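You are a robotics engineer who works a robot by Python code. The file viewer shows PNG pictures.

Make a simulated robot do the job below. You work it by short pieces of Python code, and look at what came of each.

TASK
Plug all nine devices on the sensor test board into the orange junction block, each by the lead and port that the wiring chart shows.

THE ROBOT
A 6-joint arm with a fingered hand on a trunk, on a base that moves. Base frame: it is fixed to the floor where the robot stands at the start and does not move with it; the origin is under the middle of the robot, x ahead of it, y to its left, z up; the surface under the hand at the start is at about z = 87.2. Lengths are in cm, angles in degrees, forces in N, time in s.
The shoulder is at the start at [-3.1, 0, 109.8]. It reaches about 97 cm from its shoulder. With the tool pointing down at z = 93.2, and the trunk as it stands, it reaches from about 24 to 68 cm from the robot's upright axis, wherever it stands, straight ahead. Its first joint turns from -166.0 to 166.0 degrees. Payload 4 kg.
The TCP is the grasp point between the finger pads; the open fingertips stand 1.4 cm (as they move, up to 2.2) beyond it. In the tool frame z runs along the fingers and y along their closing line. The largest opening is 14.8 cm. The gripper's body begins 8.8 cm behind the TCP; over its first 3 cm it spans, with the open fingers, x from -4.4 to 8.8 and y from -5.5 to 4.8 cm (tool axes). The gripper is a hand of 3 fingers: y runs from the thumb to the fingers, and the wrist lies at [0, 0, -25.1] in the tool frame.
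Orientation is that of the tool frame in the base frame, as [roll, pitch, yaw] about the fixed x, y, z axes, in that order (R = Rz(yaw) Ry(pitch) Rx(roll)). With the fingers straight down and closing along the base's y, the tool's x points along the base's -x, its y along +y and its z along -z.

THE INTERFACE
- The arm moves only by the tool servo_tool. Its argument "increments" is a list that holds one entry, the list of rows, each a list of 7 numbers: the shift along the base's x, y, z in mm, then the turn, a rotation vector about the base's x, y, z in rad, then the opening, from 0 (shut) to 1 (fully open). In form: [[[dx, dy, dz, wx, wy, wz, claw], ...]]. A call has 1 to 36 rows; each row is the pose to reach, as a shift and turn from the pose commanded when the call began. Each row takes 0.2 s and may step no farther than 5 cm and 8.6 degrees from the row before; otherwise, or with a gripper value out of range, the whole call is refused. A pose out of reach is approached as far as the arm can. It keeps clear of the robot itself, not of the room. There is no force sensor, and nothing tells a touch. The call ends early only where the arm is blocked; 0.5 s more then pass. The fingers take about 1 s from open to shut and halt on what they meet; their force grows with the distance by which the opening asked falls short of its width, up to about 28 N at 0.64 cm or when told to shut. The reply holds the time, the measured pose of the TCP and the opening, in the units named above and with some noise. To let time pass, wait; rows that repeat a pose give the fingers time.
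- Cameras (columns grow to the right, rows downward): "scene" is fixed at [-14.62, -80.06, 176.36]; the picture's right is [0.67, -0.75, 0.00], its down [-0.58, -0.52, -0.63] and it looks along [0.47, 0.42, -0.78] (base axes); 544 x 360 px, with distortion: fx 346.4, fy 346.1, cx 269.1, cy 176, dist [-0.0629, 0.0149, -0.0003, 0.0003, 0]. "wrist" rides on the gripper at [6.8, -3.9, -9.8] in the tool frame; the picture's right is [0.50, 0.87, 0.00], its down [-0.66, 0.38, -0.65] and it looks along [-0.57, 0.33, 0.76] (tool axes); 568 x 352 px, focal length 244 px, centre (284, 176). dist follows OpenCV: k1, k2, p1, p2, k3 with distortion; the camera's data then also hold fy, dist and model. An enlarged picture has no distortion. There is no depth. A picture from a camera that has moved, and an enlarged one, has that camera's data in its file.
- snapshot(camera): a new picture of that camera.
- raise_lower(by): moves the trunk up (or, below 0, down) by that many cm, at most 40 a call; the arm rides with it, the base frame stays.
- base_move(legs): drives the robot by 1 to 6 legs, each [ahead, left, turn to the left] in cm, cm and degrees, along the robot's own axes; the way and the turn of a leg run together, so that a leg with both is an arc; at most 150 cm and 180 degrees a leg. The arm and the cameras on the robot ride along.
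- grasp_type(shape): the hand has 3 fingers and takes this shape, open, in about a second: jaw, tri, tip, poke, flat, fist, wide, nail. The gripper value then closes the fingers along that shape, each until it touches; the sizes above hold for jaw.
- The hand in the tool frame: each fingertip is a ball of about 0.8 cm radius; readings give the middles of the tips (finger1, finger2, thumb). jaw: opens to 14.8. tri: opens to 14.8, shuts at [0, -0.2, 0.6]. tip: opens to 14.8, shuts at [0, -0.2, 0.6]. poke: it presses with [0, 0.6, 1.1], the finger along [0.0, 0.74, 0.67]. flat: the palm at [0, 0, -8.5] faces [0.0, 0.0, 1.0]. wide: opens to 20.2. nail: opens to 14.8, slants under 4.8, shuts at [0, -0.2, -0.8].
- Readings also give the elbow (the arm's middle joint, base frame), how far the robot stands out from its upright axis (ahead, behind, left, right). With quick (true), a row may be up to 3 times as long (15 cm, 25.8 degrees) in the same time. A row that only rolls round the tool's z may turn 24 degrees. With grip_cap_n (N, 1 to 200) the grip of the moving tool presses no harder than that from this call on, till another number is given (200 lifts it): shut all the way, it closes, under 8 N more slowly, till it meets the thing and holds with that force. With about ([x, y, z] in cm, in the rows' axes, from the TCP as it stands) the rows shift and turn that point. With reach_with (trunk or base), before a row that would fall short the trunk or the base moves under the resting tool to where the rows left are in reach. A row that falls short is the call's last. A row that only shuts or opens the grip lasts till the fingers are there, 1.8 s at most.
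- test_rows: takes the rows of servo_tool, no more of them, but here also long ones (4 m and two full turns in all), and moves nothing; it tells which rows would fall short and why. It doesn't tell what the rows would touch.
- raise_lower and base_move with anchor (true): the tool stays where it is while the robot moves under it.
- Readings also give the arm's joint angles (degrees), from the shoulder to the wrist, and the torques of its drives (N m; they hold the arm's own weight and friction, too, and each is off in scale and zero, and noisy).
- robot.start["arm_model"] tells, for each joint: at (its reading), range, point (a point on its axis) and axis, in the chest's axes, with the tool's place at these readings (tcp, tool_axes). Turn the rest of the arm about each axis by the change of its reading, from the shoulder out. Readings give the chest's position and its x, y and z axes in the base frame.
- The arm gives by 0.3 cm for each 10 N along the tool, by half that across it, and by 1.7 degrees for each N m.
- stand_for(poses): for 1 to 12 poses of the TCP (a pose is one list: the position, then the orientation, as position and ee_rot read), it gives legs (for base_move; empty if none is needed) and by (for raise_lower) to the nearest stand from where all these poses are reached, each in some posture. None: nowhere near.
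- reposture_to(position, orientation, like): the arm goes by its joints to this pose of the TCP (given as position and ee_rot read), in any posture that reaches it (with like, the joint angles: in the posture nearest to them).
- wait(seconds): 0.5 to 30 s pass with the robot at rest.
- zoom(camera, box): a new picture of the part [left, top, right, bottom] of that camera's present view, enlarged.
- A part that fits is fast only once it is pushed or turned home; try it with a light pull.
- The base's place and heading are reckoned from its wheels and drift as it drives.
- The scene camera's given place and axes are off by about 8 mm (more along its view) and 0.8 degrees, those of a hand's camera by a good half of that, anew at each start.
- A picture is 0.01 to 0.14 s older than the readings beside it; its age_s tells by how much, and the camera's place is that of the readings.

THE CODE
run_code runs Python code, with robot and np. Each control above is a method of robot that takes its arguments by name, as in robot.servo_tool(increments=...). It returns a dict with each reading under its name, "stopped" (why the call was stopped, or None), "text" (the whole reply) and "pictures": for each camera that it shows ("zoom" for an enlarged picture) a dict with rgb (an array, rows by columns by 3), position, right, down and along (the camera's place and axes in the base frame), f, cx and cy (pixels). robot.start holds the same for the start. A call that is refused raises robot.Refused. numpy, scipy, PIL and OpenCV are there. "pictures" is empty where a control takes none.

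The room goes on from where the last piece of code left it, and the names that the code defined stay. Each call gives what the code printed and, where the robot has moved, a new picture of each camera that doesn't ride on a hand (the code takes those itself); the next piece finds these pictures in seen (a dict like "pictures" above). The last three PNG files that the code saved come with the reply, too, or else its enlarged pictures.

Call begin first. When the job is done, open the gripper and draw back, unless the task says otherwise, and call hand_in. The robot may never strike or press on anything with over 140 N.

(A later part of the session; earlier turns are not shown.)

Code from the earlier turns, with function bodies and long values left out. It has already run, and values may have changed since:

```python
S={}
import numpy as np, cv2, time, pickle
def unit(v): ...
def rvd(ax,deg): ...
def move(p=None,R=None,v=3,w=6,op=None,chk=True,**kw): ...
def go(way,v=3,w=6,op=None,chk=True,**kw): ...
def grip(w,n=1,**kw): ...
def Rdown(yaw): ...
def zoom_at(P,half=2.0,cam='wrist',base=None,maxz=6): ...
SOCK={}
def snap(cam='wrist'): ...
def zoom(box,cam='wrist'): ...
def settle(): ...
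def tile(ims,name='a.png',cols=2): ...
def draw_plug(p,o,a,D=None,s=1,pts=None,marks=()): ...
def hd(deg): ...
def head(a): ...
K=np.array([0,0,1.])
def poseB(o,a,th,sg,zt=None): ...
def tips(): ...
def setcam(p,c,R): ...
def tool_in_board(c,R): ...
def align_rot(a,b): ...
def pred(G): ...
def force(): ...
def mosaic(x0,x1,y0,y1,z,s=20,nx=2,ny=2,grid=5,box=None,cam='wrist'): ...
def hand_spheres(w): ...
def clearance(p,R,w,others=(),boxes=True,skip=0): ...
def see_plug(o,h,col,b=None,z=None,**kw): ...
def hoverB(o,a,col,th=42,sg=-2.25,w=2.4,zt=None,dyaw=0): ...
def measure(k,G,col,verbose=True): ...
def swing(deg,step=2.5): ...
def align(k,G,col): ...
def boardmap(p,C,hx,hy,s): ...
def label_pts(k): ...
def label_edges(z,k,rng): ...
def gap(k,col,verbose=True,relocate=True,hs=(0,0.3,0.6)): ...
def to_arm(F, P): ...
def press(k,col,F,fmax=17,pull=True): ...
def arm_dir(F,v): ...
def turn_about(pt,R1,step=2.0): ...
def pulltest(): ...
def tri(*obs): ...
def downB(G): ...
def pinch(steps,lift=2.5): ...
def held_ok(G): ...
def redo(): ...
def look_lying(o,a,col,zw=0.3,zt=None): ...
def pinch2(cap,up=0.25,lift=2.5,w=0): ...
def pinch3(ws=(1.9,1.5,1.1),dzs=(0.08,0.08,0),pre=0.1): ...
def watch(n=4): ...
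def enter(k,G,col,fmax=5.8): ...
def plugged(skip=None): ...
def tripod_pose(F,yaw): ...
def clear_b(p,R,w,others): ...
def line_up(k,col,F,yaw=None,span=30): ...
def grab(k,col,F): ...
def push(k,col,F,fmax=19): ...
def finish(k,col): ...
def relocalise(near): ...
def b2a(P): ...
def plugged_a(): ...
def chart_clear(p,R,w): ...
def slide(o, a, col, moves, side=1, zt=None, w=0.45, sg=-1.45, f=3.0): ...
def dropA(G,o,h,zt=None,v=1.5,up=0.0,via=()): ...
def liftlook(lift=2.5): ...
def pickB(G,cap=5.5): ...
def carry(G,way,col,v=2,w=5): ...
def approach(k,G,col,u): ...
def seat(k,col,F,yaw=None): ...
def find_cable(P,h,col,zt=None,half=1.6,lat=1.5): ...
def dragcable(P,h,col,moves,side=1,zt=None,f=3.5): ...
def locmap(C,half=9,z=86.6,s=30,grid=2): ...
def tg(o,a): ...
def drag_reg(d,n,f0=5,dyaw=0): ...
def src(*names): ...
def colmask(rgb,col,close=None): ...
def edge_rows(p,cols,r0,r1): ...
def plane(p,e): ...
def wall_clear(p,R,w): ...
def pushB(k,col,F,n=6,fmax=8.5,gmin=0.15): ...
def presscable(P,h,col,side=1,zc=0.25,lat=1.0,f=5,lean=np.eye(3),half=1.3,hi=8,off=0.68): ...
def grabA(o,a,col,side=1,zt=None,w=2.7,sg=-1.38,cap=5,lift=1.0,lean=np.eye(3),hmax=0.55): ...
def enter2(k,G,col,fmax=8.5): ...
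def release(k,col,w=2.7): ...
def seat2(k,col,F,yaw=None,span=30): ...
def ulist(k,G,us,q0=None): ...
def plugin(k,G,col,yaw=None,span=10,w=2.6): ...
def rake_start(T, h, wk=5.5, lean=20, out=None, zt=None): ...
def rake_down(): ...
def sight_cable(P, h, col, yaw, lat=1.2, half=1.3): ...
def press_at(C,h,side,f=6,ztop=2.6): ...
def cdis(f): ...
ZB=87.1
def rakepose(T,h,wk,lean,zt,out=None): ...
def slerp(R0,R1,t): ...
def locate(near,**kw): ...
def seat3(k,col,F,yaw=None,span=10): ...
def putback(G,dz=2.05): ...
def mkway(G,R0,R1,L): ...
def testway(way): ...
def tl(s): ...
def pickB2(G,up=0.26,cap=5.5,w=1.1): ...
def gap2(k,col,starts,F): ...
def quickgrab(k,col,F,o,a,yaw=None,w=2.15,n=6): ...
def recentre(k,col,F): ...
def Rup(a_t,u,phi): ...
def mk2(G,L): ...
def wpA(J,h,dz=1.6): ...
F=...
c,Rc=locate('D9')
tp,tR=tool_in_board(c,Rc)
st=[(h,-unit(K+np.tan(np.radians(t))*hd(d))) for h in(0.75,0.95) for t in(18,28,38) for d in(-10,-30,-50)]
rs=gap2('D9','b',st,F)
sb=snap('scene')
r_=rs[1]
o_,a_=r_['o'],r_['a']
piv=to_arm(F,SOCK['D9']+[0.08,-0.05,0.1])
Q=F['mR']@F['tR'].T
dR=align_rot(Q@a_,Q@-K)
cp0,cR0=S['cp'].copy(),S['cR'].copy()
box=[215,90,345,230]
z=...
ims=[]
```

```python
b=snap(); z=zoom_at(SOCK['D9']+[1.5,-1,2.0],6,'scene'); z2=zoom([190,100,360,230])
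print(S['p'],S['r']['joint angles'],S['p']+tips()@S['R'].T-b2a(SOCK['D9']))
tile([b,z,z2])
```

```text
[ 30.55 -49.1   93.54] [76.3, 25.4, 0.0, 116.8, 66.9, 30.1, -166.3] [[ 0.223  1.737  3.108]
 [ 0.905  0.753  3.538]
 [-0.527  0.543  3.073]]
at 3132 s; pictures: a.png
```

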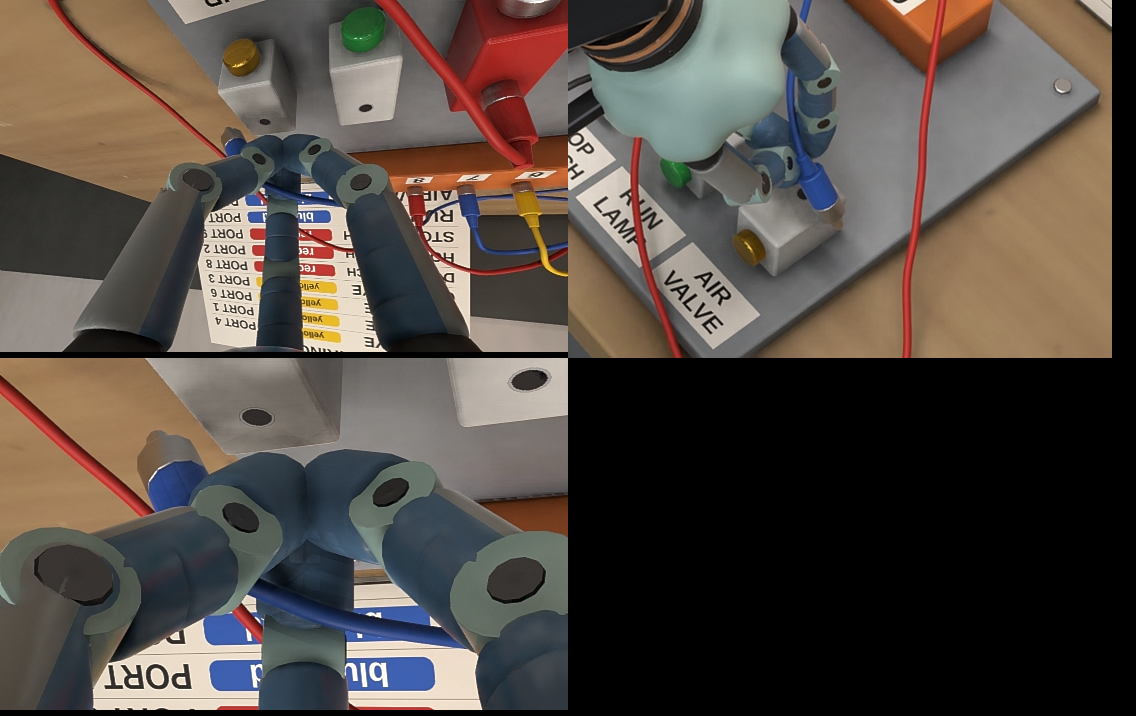

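```python
res=[]; oth=plugged_a()
for th in(39,44):
  for hh in range(-140,-39,10):
    for x in np.arange(35,43.1,0.5):
        for y in (-44,-46,-48,-50,-52):
            p,R=poseB(np.array([x,y,ZB+.68]),hd(hh),th,-2.15,ZB); c=clearance(p,R,2.4,oth)
            res.append((min(v for k_,v in c.items() if k_!='board'),th,hh,x,y,c['blk']))
for y in (-44,-46,-48,-50,-52):
    for th in(39,44):
        print([ (float(r_[0]),r_[1],r_[2],float(r_[3]),r_[4]) for r_ in sorted([r_ for r_ in res if r_[4]==y and r_[1]==th],reverse=True)[:3]])
print(hand_spheres(2.4))
```

```text
[(-0.39, 39, -130, 35.0, -44), (-0.42, 39, -90, 39.0, -44), (-0.44, 39, -120, 35.5, -44)]
[(0.0, 44, -60, 42.5, -44), (-0.08, 44, -50, 38.5, -44), (-0.22, 44, -40, 42.5, -44)]
[(-0.38, 39, -70, 41.5, -46), (-0.59, 39, -50, 43.0, -46), (-0.6, 39, -60, 42.5, -46)]
[(0.14, 44, -60, 42.0, -46), (-0.06, 44, -60, 41.5, -46), (-0.23, 44, -50, 42.0, -46)]
[(-0.25, 39, -70, 41.0, -48), (-0.31, 39, -60, 42.0, -48), (-0.53, 39, -70, 40.5, -48)]
[(-0.13, 44, -60, 41.5, -48), (-0.14, 44, -80, 39.0, -48), (-0.21, 44, -80, 39.5, -48)]
[(-0.42, 39, -70, 40.5, -50), (-0.45, 39, -110, 35.5, -50), (-0.54, 39, -50, 37.5, -50)]
[(0.0, 44, -40, 41.5, -50), (-0.09, 44, -60, 41.5, -50), (-0.15, 44, -40, 42.0, -50)]
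[(0.04, 39, -40, 42.0, -52), (-0.28, 39, -40, 41.5, -52), (-0.34, 39, -50, 41.5, -52)]
[(0.1, 44, -40, 41.5, -52), (0.07, 44, -50, 41.5, -52), (0.05, 44, -40, 42.0, -52)]
[[  1.732   1.      0.6     0.72 ]
 [  2.072   1.196   0.019   0.85 ]
 [  2.411   1.392  -0.562   0.9  ]
 [  2.823   1.63   -1.268   1.   ]
 [  3.388   1.956  -2.112   0.95 ]
 [  3.953   2.282  -2.956   0.95 ]
 [  4.518   2.608  -3.8     1.1  ]
 [  4.168   2.406  -5.025   1.1  ]
 [  3.818   2.204  -6.25    1.1  ]
 [  3.468   2.002  -7.475   1.1  ]
 [  3.118   1.8    -8.7     1.1  ]
 [ -1.732   1.      0.6     0.72 ]
 [ -2.072   1.196   0.019   0.85 ]
 [ -2.411   1.392  -0.562   0.9  ]
 [ -2.823   1.63   -1.268   1.   ]
 [ -3.388   1.956  -2.112   0.95 ]
 [ -3.953   2.282  -2.956   0.95 ]
 [ -4.518   2.608  -3.8     1.1  ]
 [ -4.168   2.406  -5.025   1.1  ]
 [ -3.818   2.204  -6.25    1.1  ]
 [ -3.468   2.002  -7.475   1.1  ]
 [ -3.118   1.8    -8.7     1.1  ]
 [ -0.     -2.      0.6     0.72 ]
 [ -0.     -2.392   0.019   0.85 ]
 [ -0.     -2.784  -0.562   0.9  ]
 [ -0.     -3.26   -1.268   1.   ]
 [ -0.     -3.912  -2.112   0.95 ]
 [ -0.     -4.564  -2.956   0.95 ]
 [ -0.     -5.217  -3.8     1.1  ]
 [ -0.     -4.812  -5.025   1.1  ]
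 [ -0.     -4.408  -6.25    1.1  ]
 [ -0.     -4.004  -7.475   1.1  ]
 [ -0.     -3.6    -8.7     1.1  ]
 [  0.      0.    -13.      5.2  ]
 [  7.4    -4.3   -10.8     2.2  ]
 [  4.5    -2.6   -13.      2.2  ]
 [  0.      0.    -18.      4.2  ]
 [  0.      0.    -25.      6.   ]]
at 3132 s; pictures: none, as the robot has not moved
```

```python
ims=[]
for p_,R_ in[((32,-48,101),Rdown(32)),((42,-41,108),Rdown(32)),((52,-30,112),Rdown(32))]:
    print(chart_clear(np.array(p_,float),R_,0.5))
    move(p_,R_,v=1.5,w=4); settle(); ims+=[snap(),zoom_at(S['p']-[0,0,5],16,'scene')]
tile(ims)
```

```text
21.35
14.29
10.72
at 3144 s; pictures: scene, a.png
```

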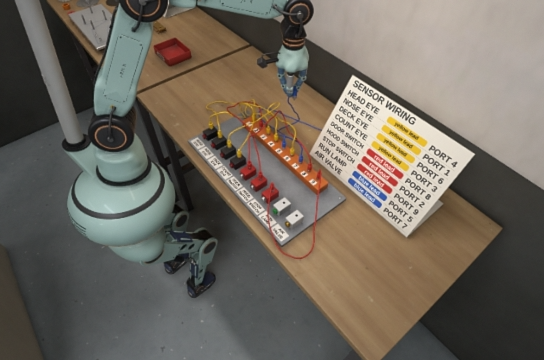

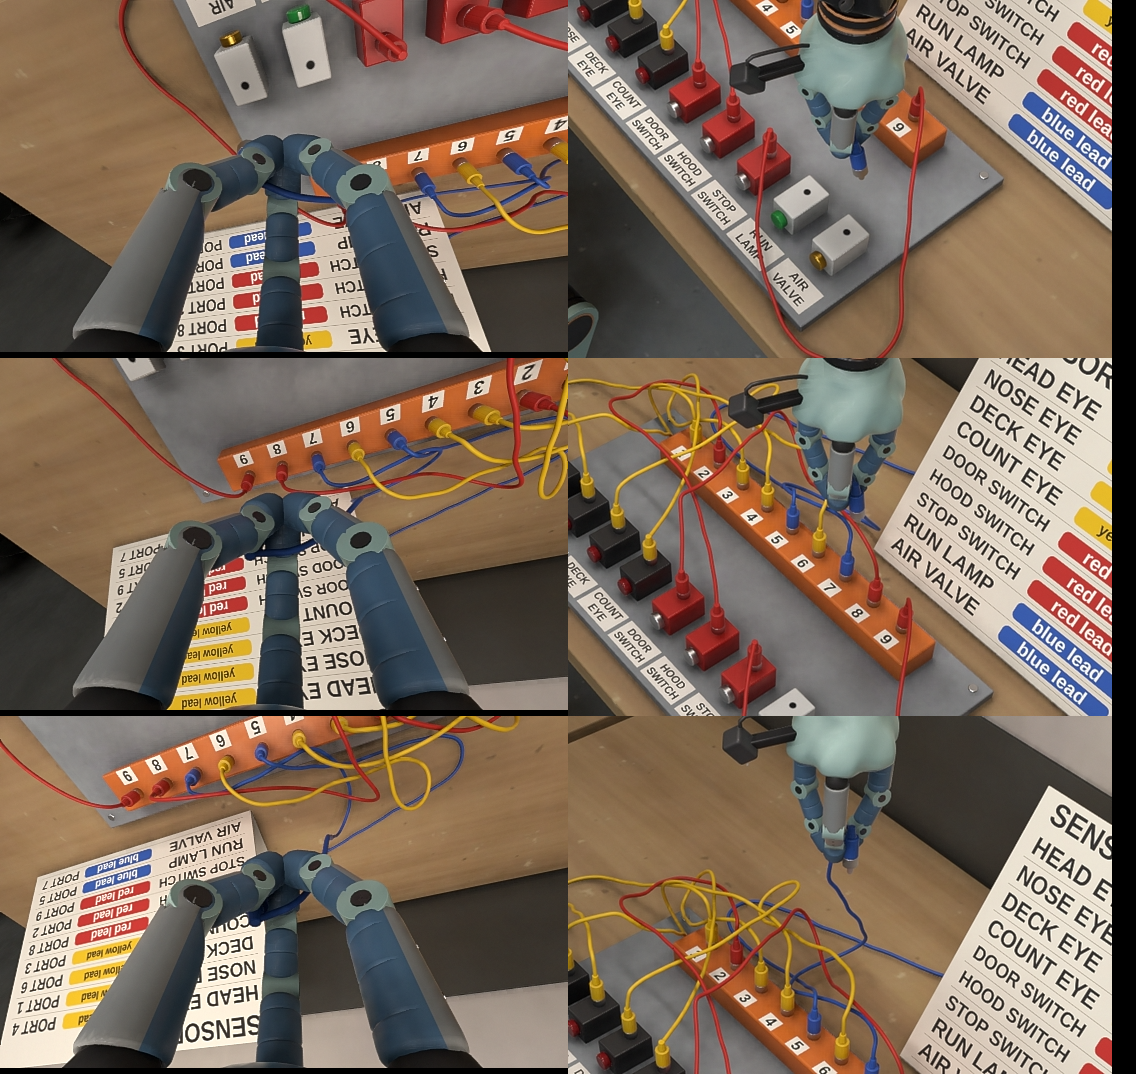

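```python
ims=[]
for p_,R_ in[((65,-25,107),Rdown(40)),((74,-20,97),Rdown(60)),((74,-14,91.5),Rdown(70))]:
    print(chart_clear(np.array(p_,float),R_,0.5),wall_clear(np.array(p_,float),R_,0.5))
    move(p_,R_,v=1.5,w=4); settle(); ims+=[snap(),zoom_at(S['p']-[4,0,3],16,'scene')]
tile(ims)
```

```text
8.91 16.9
13.97 8.87
19.4 9.88
at 3154 s; pictures: scene, a.png
```

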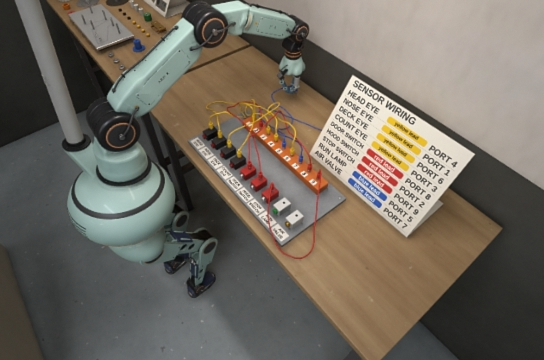

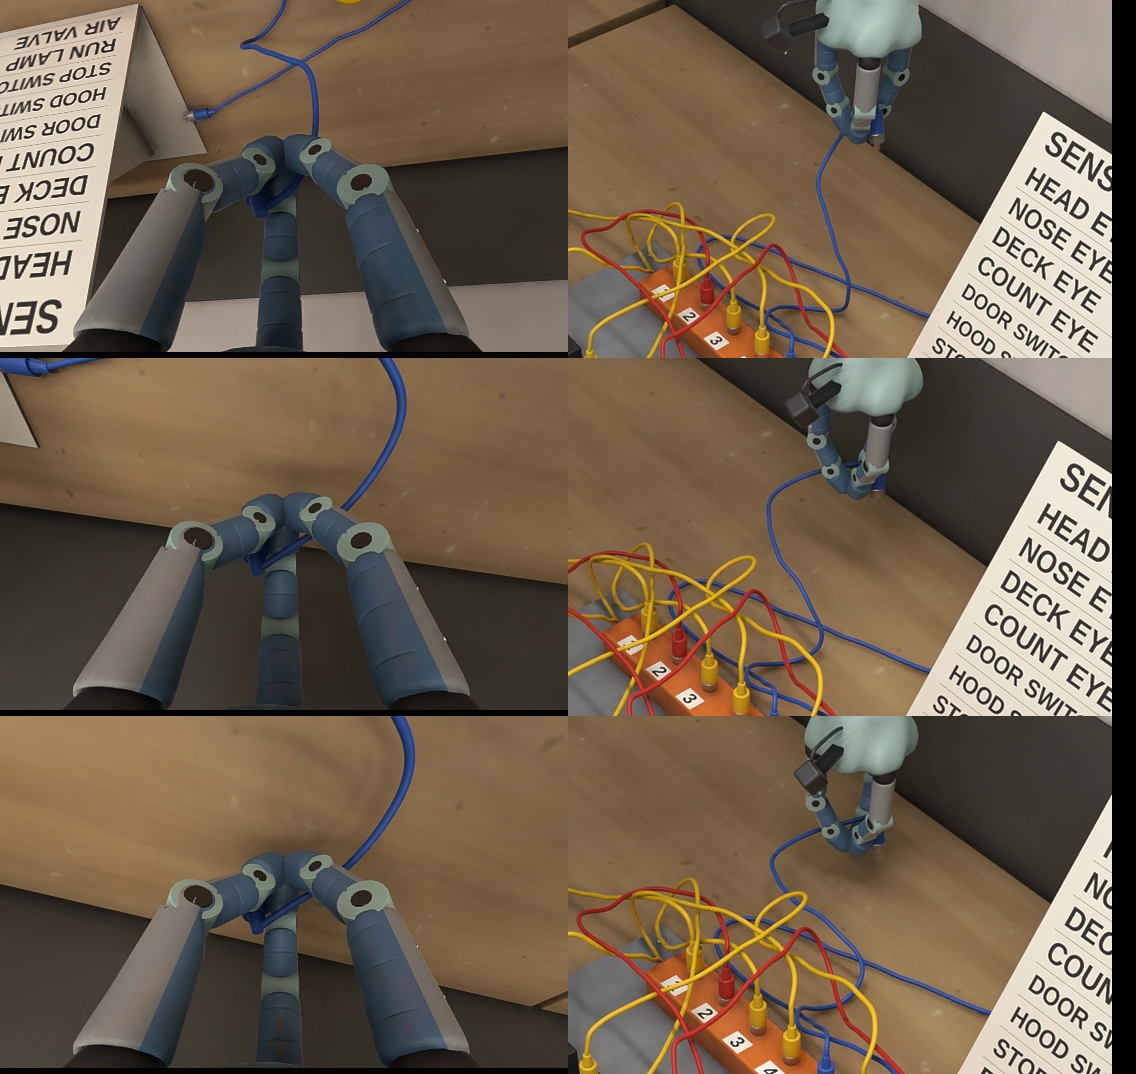

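```python
move([73.3,-14.5,89.9],Rdown(55),v=0.6); settle(); ims=[zoom([180,100,380,240])]
move([72,-12,88.0],Rdown(50),v=0.5); settle(); ims+=[zoom([180,100,380,240])]
grip(2.2,2,grip_cap_n=200); grip(4.5,2); settle(); ims+=[snap()]
move(S['cp']+[0,0,5],None,v=0.6); settle(); ims+=[snap(),zoom([235,60,345,140],'scene')]
tile(ims)
```

```text
at 3166 s; pictures: scene, a.png
```

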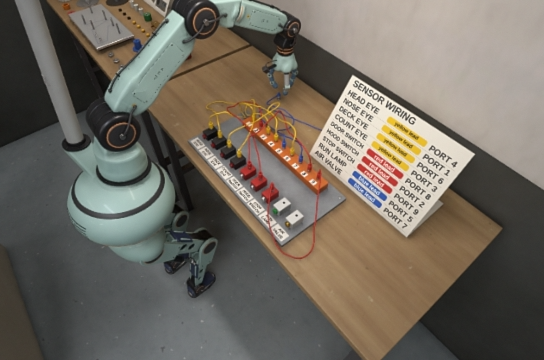

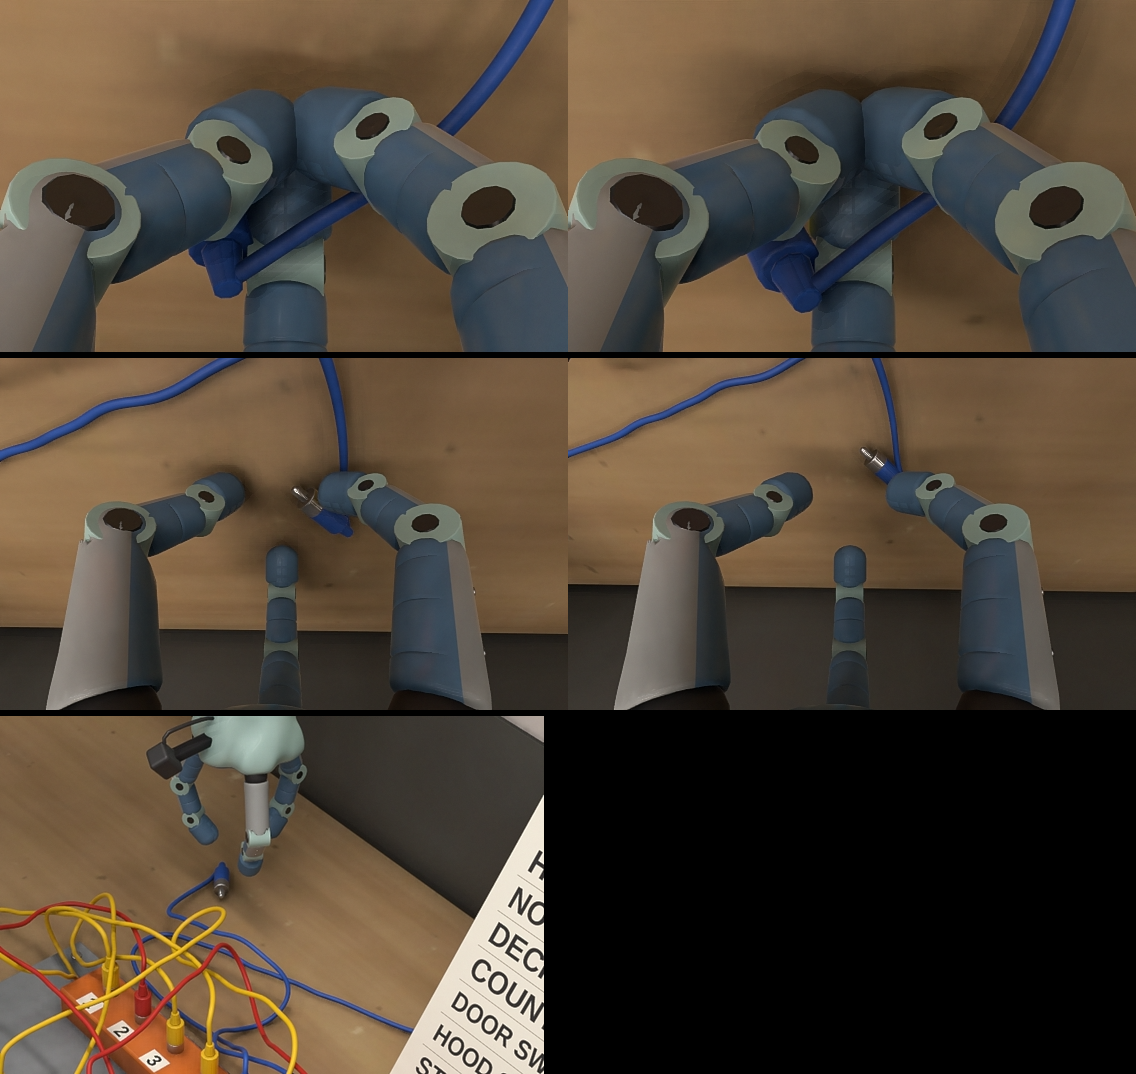

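```python
move([60,-16,112],Rdown(65),v=2,op=14.8); settle()
m=mosaic(50,88,-44,2,86.6,s=20,nx=2,ny=2,grid=2); m.save('a.png')
```

```text
at 3169 s; pictures: scene, a.png
```

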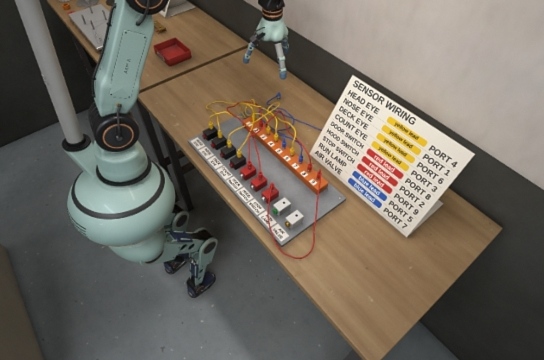

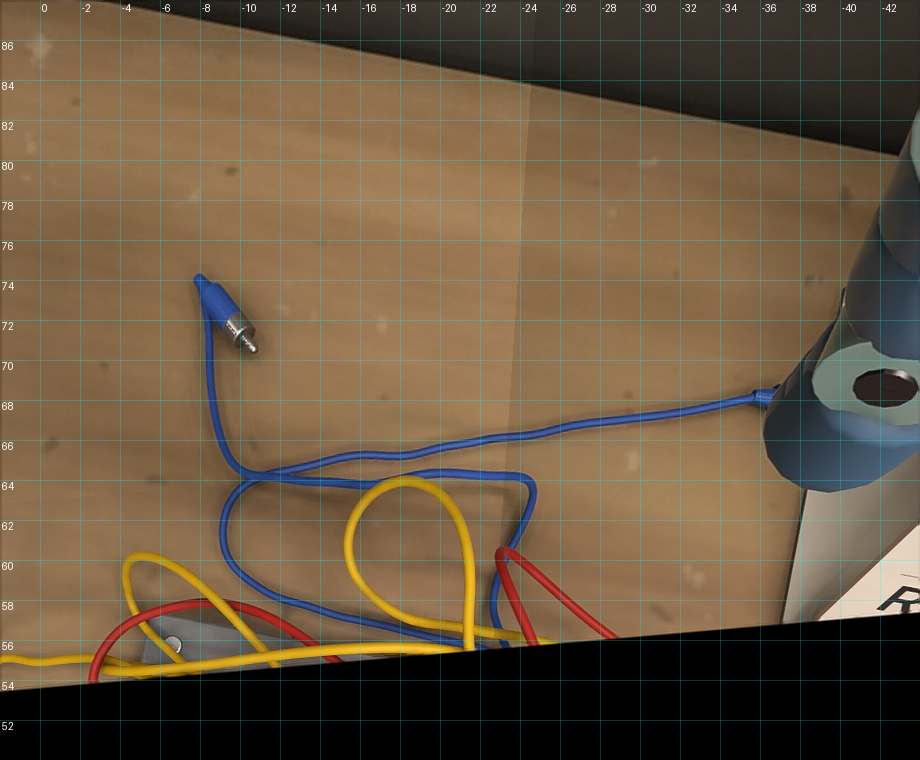

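```python
P=see_plug([71,-10.3],-143,'b'); o,a=P['o'],P['a']; J=o-3.8*a; h0=head(a); print(J)
T=J+5.3*hd(h0-17)
im=rake_start(T[:2],-15,wk=6.5)
tile([im,snap()])
```

```text
plug [ 71.09 -10.2   86.68] head -141.4 inl 86 117
[74.06  -7.836 86.679]
clear {} chart 21.34 wall 14.32
at 3174 s; pictures: scene, a.png
```

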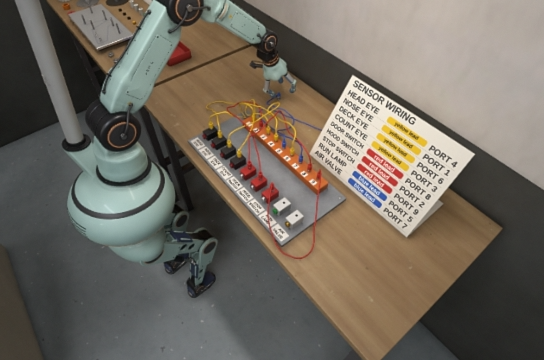

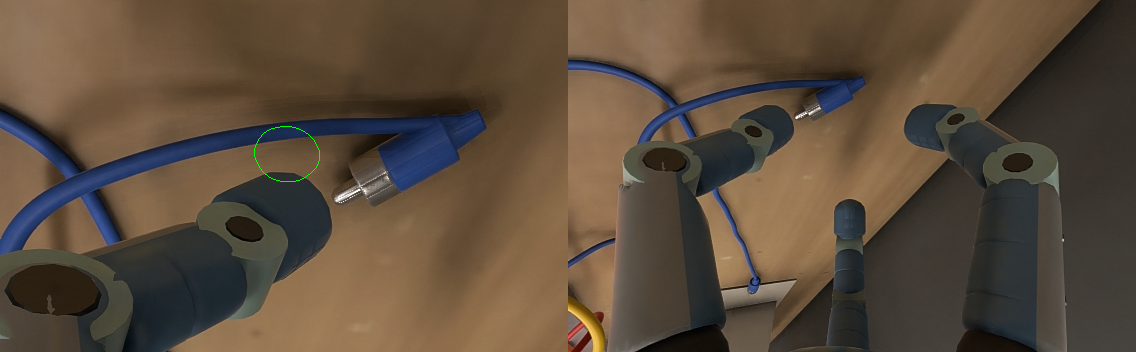

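```python
rake_down(); move(S['cp']+[0,0,0.2],None)
def thumb_to(T,v=0.3):
    Tt=S['p']+S['R']@np.array([0,-(6.5/2+0.8),0.6]); d=np.array(T)-Tt; d[2]=0; move(S['cp']+d,None,v=v)
ims=[]
for ang,rad in[(-14,4.2),(10,4.1),(35,4.1)]:
    thumb_to(J+rad*hd(h0+ang)); settle(); ims.append(snap())
tile(ims)
```

```text
True [0.191 0.176 0.031]
at 3185 s; pictures: scene, a.png
```

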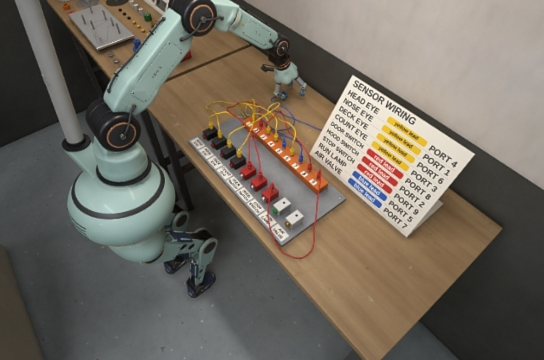

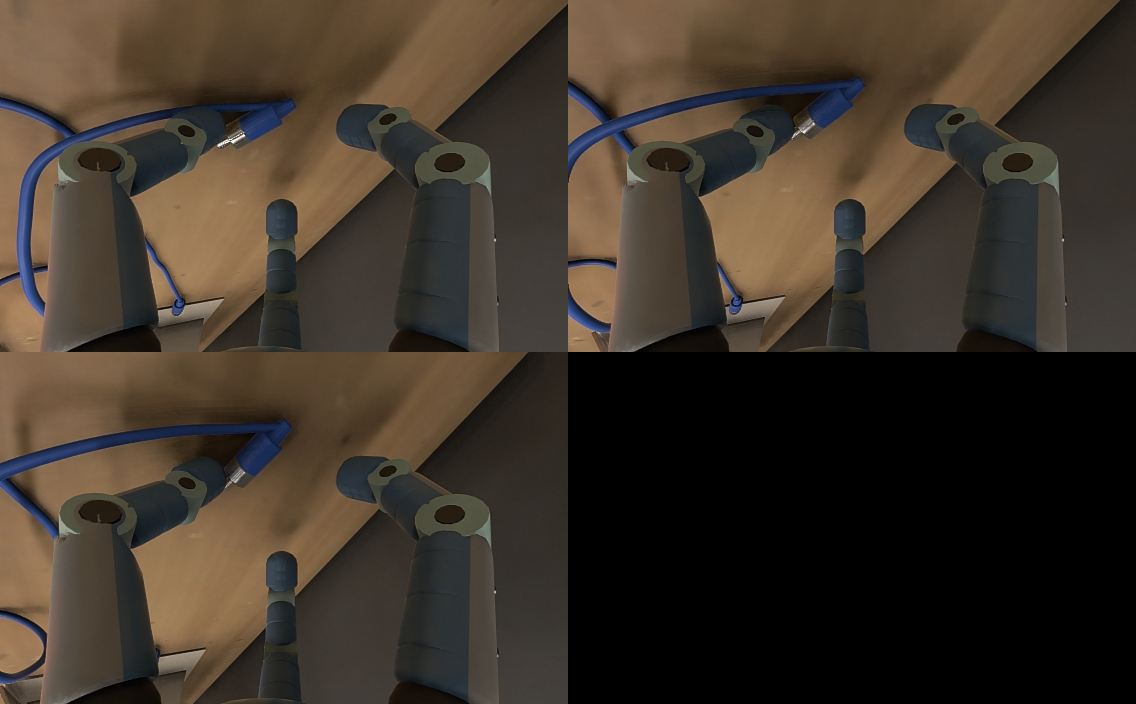

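```python
ims=[]; oo=np.array([73,-12.2]); hh=-112
for i in range(4):
    P=see_plug(oo,hh,'b'); o,a=P['o'],P['a']; hh=head(a); ims.append(P['im'])
    if P['nin']<0.65*P['nall'] or hh>-62 or o[0]>80: break
    n=hd(hh+90); Tn=o+0.25*a-1.05*n+1.5*hd(hh+100); thumb_to(Tn); settle(); oo=(o+1.3*n)[:2]; hh+=12
tile(ims+[snap()])
```

```text
plug [ 74.14 -11.61  86.66] head -121.9 inl 73 87
plug [ 75.66 -11.47  86.66] head -114.5 inl 76 90
plug [ 77.29 -11.14  86.66] head -105.1 inl 66 97
plug [ 79.04 -10.75  86.66] head -99.8 inl 62 89
at 3193 s; pictures: scene, a.png
```

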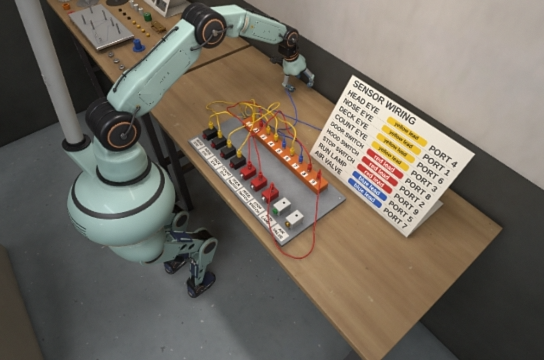

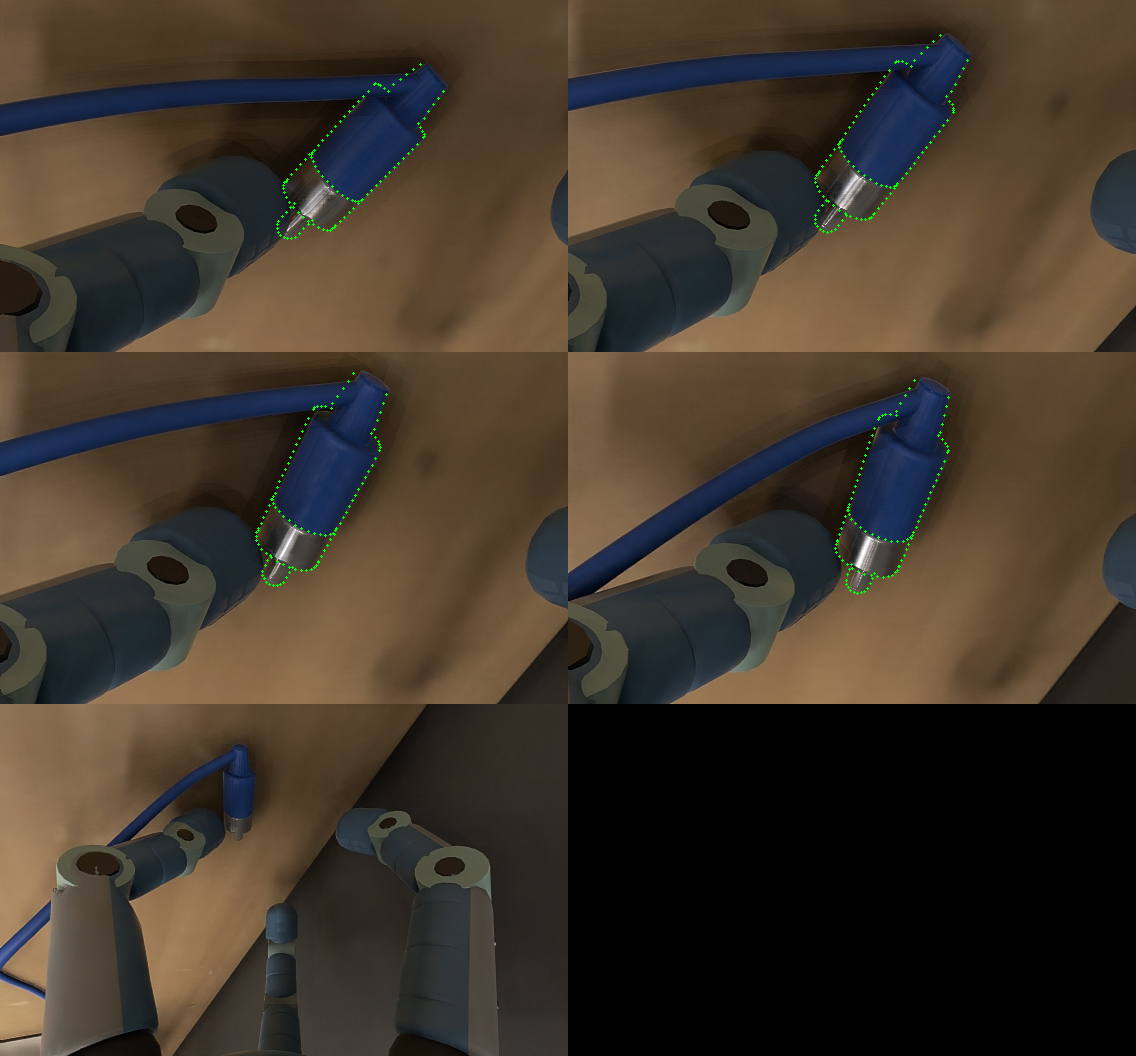

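```python
move(S['cp']+[-1,-0.5,0.3],None,v=0.3); move(S['cp']+[-1.5,-1.5,7],None,v=1.0)
move([68,-12,105],Rdown(60),v=2,op=14.8); settle()
m=mosaic(58,88,-40,2,86.6,s=20,nx=2,ny=1,grid=2); m.save('a.png')
```

```text
at 3202 s; pictures: scene, a.png
```

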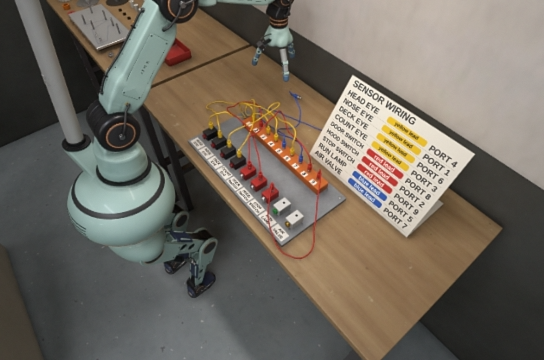

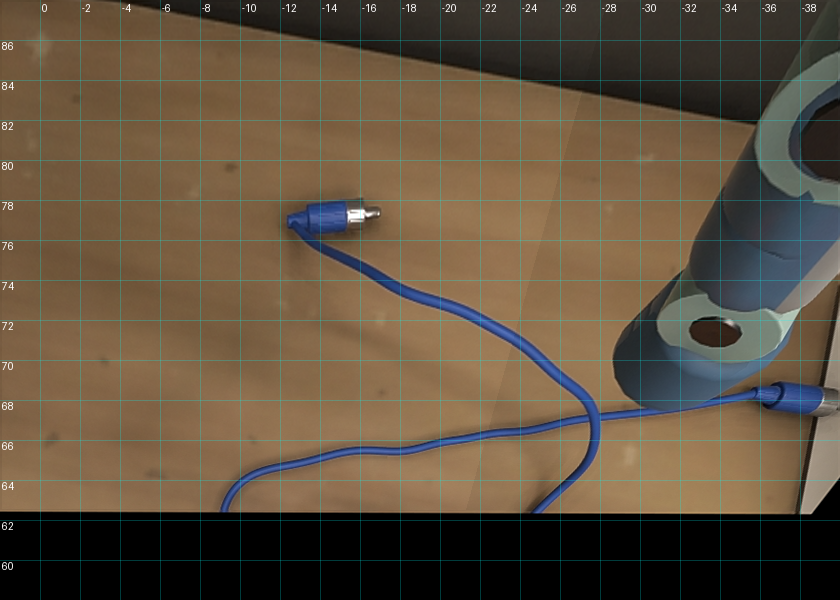

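```python
P=see_plug([77.3,-16.2],-85,'b'); o,a=P['o'],P['a']
p=o-1.38*a; p[2]=87.5; R=Rdown(head(a)+90); print(wall_clear(p,R,2.2)); t=testway([(p+[0,0,6],R),(p,R)])
if 'short' not in t:
    G=grabA(o,a,'b',side=1,w=2.2,lift=1.0,cap=6)
    tile([G['im0'],G['im'],snap()])
```

```text
plug [ 78.23 -17.05  86.68] head -109.5 inl 42 73
4.97
every row is in reach
fingertips at the last pose, as now bent (base frame): [[85.1, -10.1, 87.0], [80.3, -23.5, 87.0], [71.1, -12.7, 87.0]]
chart 18.49 wall 4.48
lying [ 77.83 -16.79  86.62] head -119.3 az -0.0 inl 36 45
Traceback (most recent call last):
  File "code374", line 4, in <module>
    G=grabA(o,a,'b',side=1,w=2.2,lift=1.0,cap=6)
  File "code176", line 5, in grabA
    G=look_lying(o,a,col,zt=zt); P,R=tg(G['wo'],G['wa'])
  File "code74", line 6, in look_lying
    tile([G['im'],G['b']]); raise RuntimeError('poor fit of the lying plug')
                            ^^^^^^^^^^^^^^^^^^^^^^^^^^^^^^^^^^^^^^^^^^^^^^^^
RuntimeError: poor fit of the lying plug
at 3208 s; pictures: scene, a.png
```

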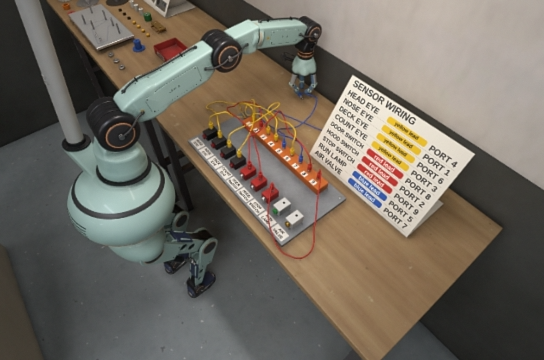

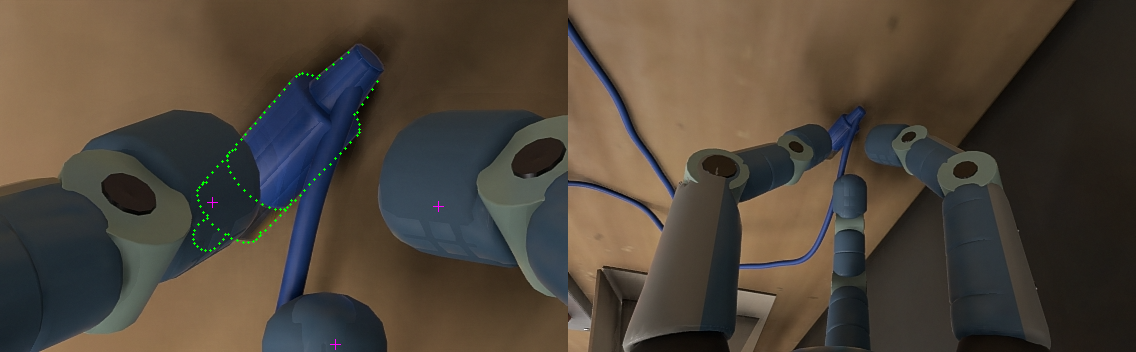

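```python
move(S['cp']+[-2,0,7],None,v=1.5)
move([66,-14,106],Rdown(55),v=2,op=14.8); robot.wait(seconds=2); settle()
m=mosaic(56,88,-40,2,86.6,s=20,nx=2,ny=1,grid=2); m.save('a.png')
```

```text
at 3216 s; pictures: scene, a.png
```

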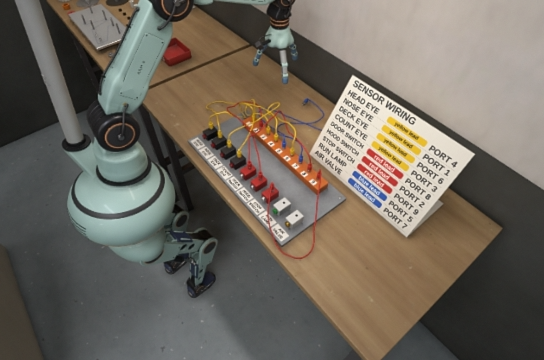

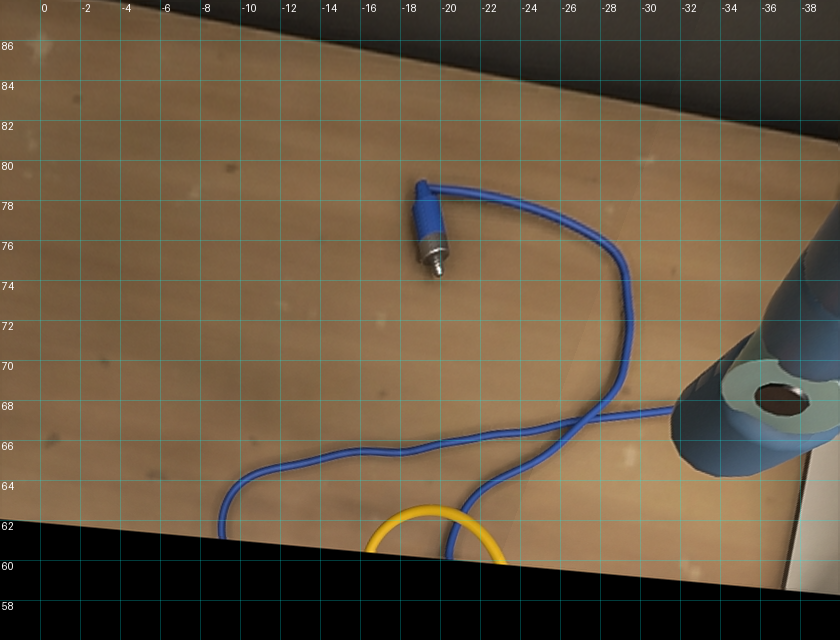

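```python
P=see_plug([75,-19.8],-170,'b'); o,a=P['o'],P['a']
if P['nin']>0.7*P['nall']:
    G=grabA(o,a,'b',side=-1,w=2.5,lift=1.0,cap=6,sg=-1.45)
    tile([G['im0'],G['im'],snap()])
```

```text
plug [ 75.09 -19.74  86.67] head -168.9 inl 91 122
chart 11.92 wall 6.66
lying [ 75.28 -19.91  86.64] head -169.0 az -0.0 inl 91 98
touch True [-0.08 -0.05 -0.02]
grabA 1.67 [ 1.08  0.66  0.35 -1.2   0.84  0.59  0.04 -1.75  0.57]
inl 41 57 plug o [-0.01   0.376  3.291] a [0.899 0.192 0.394] tilt 66.8 | tips s [-0.096 -2.197 -1.436] dist [3.094 2.144 3.104]
at 3228 s; pictures: scene, a.png
```

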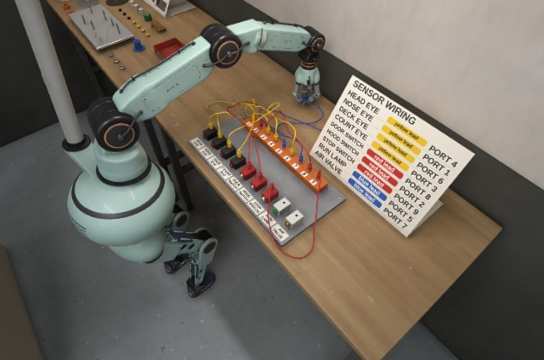

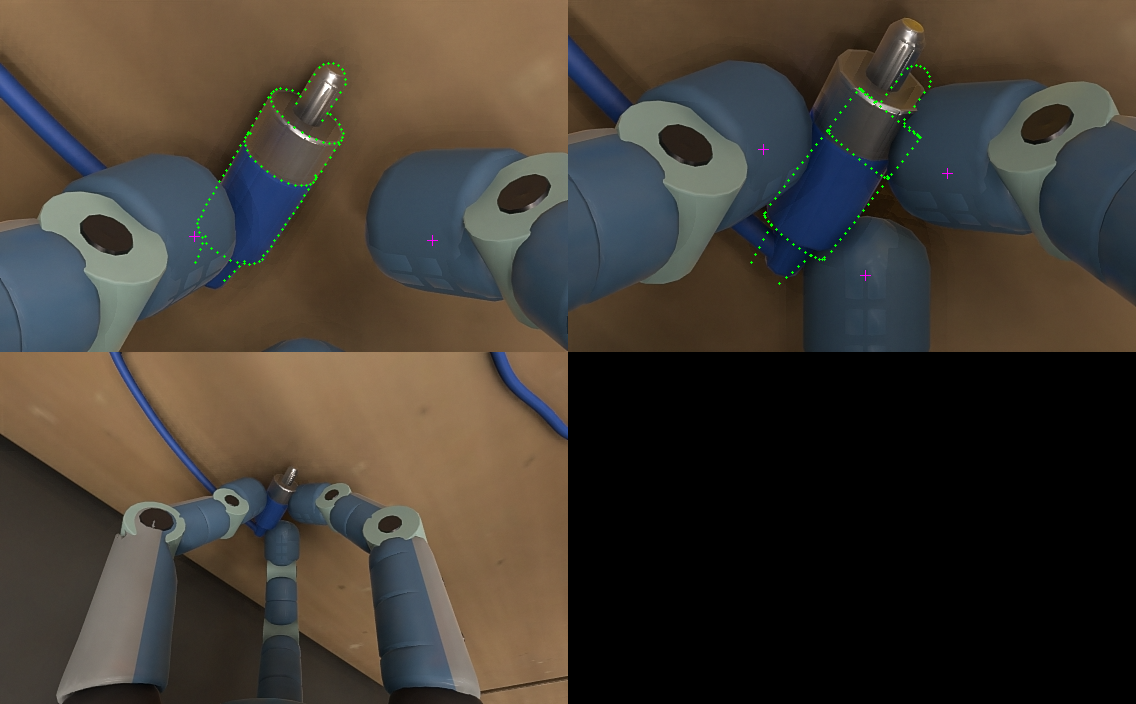

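```python
G['o']=np.array([1.45,-0.4,0.75]); ims=[]
go([wpA((78,-13),140,1.0),wpA((77,-6),90,1.0)],v=1.2,w=5); settle(); ims+=[snap(),zoom([225,55,345,150],'scene')]; tl('held')
move(*wpA((76,0),60,0.8),v=0.8,w=4); settle(); ims+=[snap(),zoom([225,55,345,150],'scene')]; tl('held')
tile(ims)
```

```text
held     1.71 [ 1.25  0.78  0.43 -1.31  0.78  0.57 -0.04 -1.72  0.65]
held     1.71 [ 1.25  0.78  0.43 -1.31  0.78  0.57 -0.04 -1.72  0.65]
at 3236 s; pictures: scene, a.png
```

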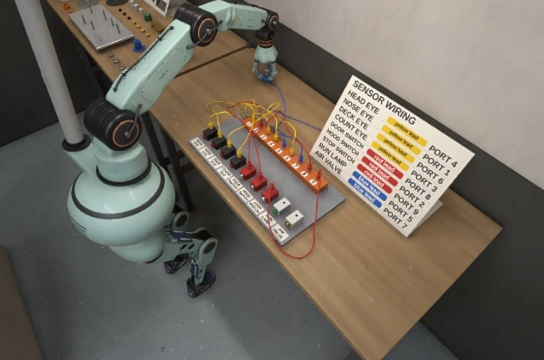

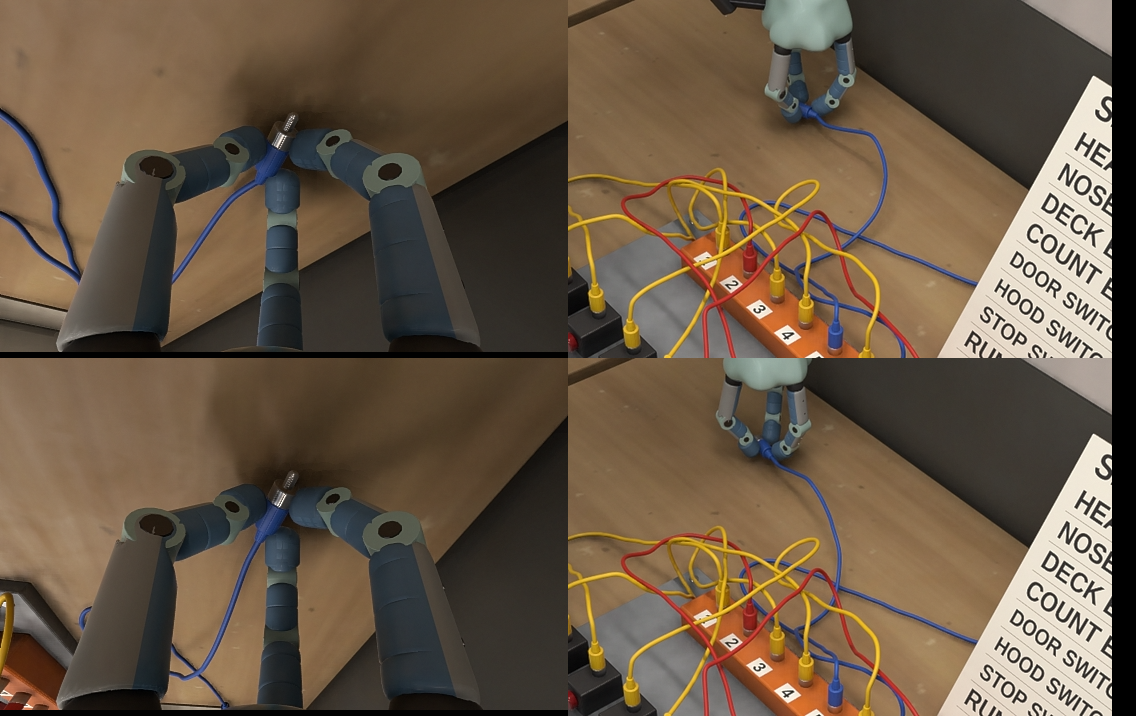

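```python
robot.wait(seconds=2)
oo=np.array([76,-2,0])+3.8*hd(78)
o=dropA(G,oo[:2],78,v=0.8,up=-0.3)
move(S['cp']+[-3,0,7],None,v=1.5)
move([66,-4,106],Rdown(50),v=2,op=14.8); robot.wait(seconds=2); settle()
m=mosaic(56,88,-32,12,86.6,s=20,nx=2,ny=1,grid=2); m.save('a.png')
```

```text
at 3250 s; pictures: scene, a.png
```

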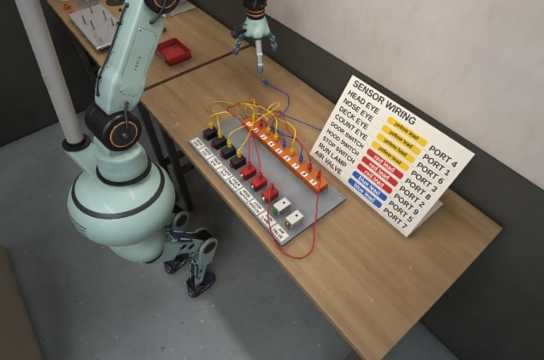

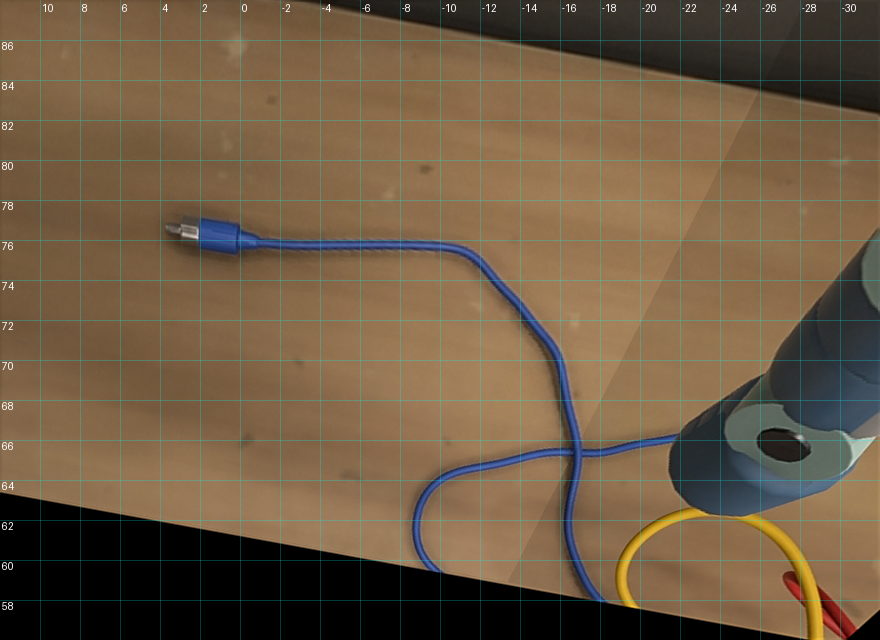

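```python
def pickB3(G,up0=0.12,cap=5.5,w=1.1):
    Gl=downB(G)
    if Gl['dz']>0.3: tile([Gl['im'],snap()]); raise RuntimeError('resting high')
    move(S['cp']+[0,0,float(np.clip(up0-Gl['dz']*0.6,0.03,0.16))],None); grip(w,2,grip_cap_n=3); tl('pinch')
    move(S['cp']+[0,0,0.5],None,v=0.3); grip(w,1,grip_cap_n=cap)
    G=liftlook(1.5); G['im0']=Gl['im']
    if not G['ok']: tile([Gl['im'],G['im'],G['b']]); raise RuntimeError('pinch failed')
    return G
P=see_plug([76.5,2.9],82,'b'); o,a=P['o'],P['a']
p,R=poseB(o,rvd(K,-8)@a,39,-2.15); print(wall_clear(p,R,2.6),chart_clear(p,R,2.6))
move([72,-2,104],Rdown(-60),v=2,w=8,op=3)
t=testway([(p+[0,0,10],R),(p,R)])
if 'short' not in t:
    move(p+[0,0,10],R,v=2)
    G=hoverB(o,a,'b',th=39,sg=-2.15,dyaw=8,w=2.7)
    G=pickB3(G)
    tile([G['im0'],G['im'],G['b']])
```

```text
plug [76.46  2.84 86.67] head 80.9 inl 98 117
7.75 14.94
every row is in reach
fingertips at the last pose, as now bent (base frame): [[77.0, 0.6, 87.3], [74.9, 1.3, 87.3], [76.4, 2.3, 89.0]]
lying [76.66  3.17 86.7 ] head 81.3 az -0.0 inl 61 66
lying [76.75  3.16 86.66] head 81.3 az -0.0 inl 87 93
touch True rel [-0.25 -0.15 -0.08] dz 0.17 [-0.1  1.1  3.1]
pinch    1.3 [ 1.25  0.57  0.63 -1.34  0.64  0.56  0.01 -1.15  0.53]
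   up 1.06 [ 1.33  0.7   0.54 -1.32  0.7   0.59  0.09 -1.26  0.65]
inl 54 58 spread 0.0 plug o [ 0.111 -0.388  2.503] a [ 0.048 -0.568  0.822] tilt 34.8 | tips s [-2.172 -2.258 -1.028] dist [1.343 1.338 1.771]
   held: s -2.21 off 0.21 colour 1.00
at 3271 s; pictures: scene, a.png
```

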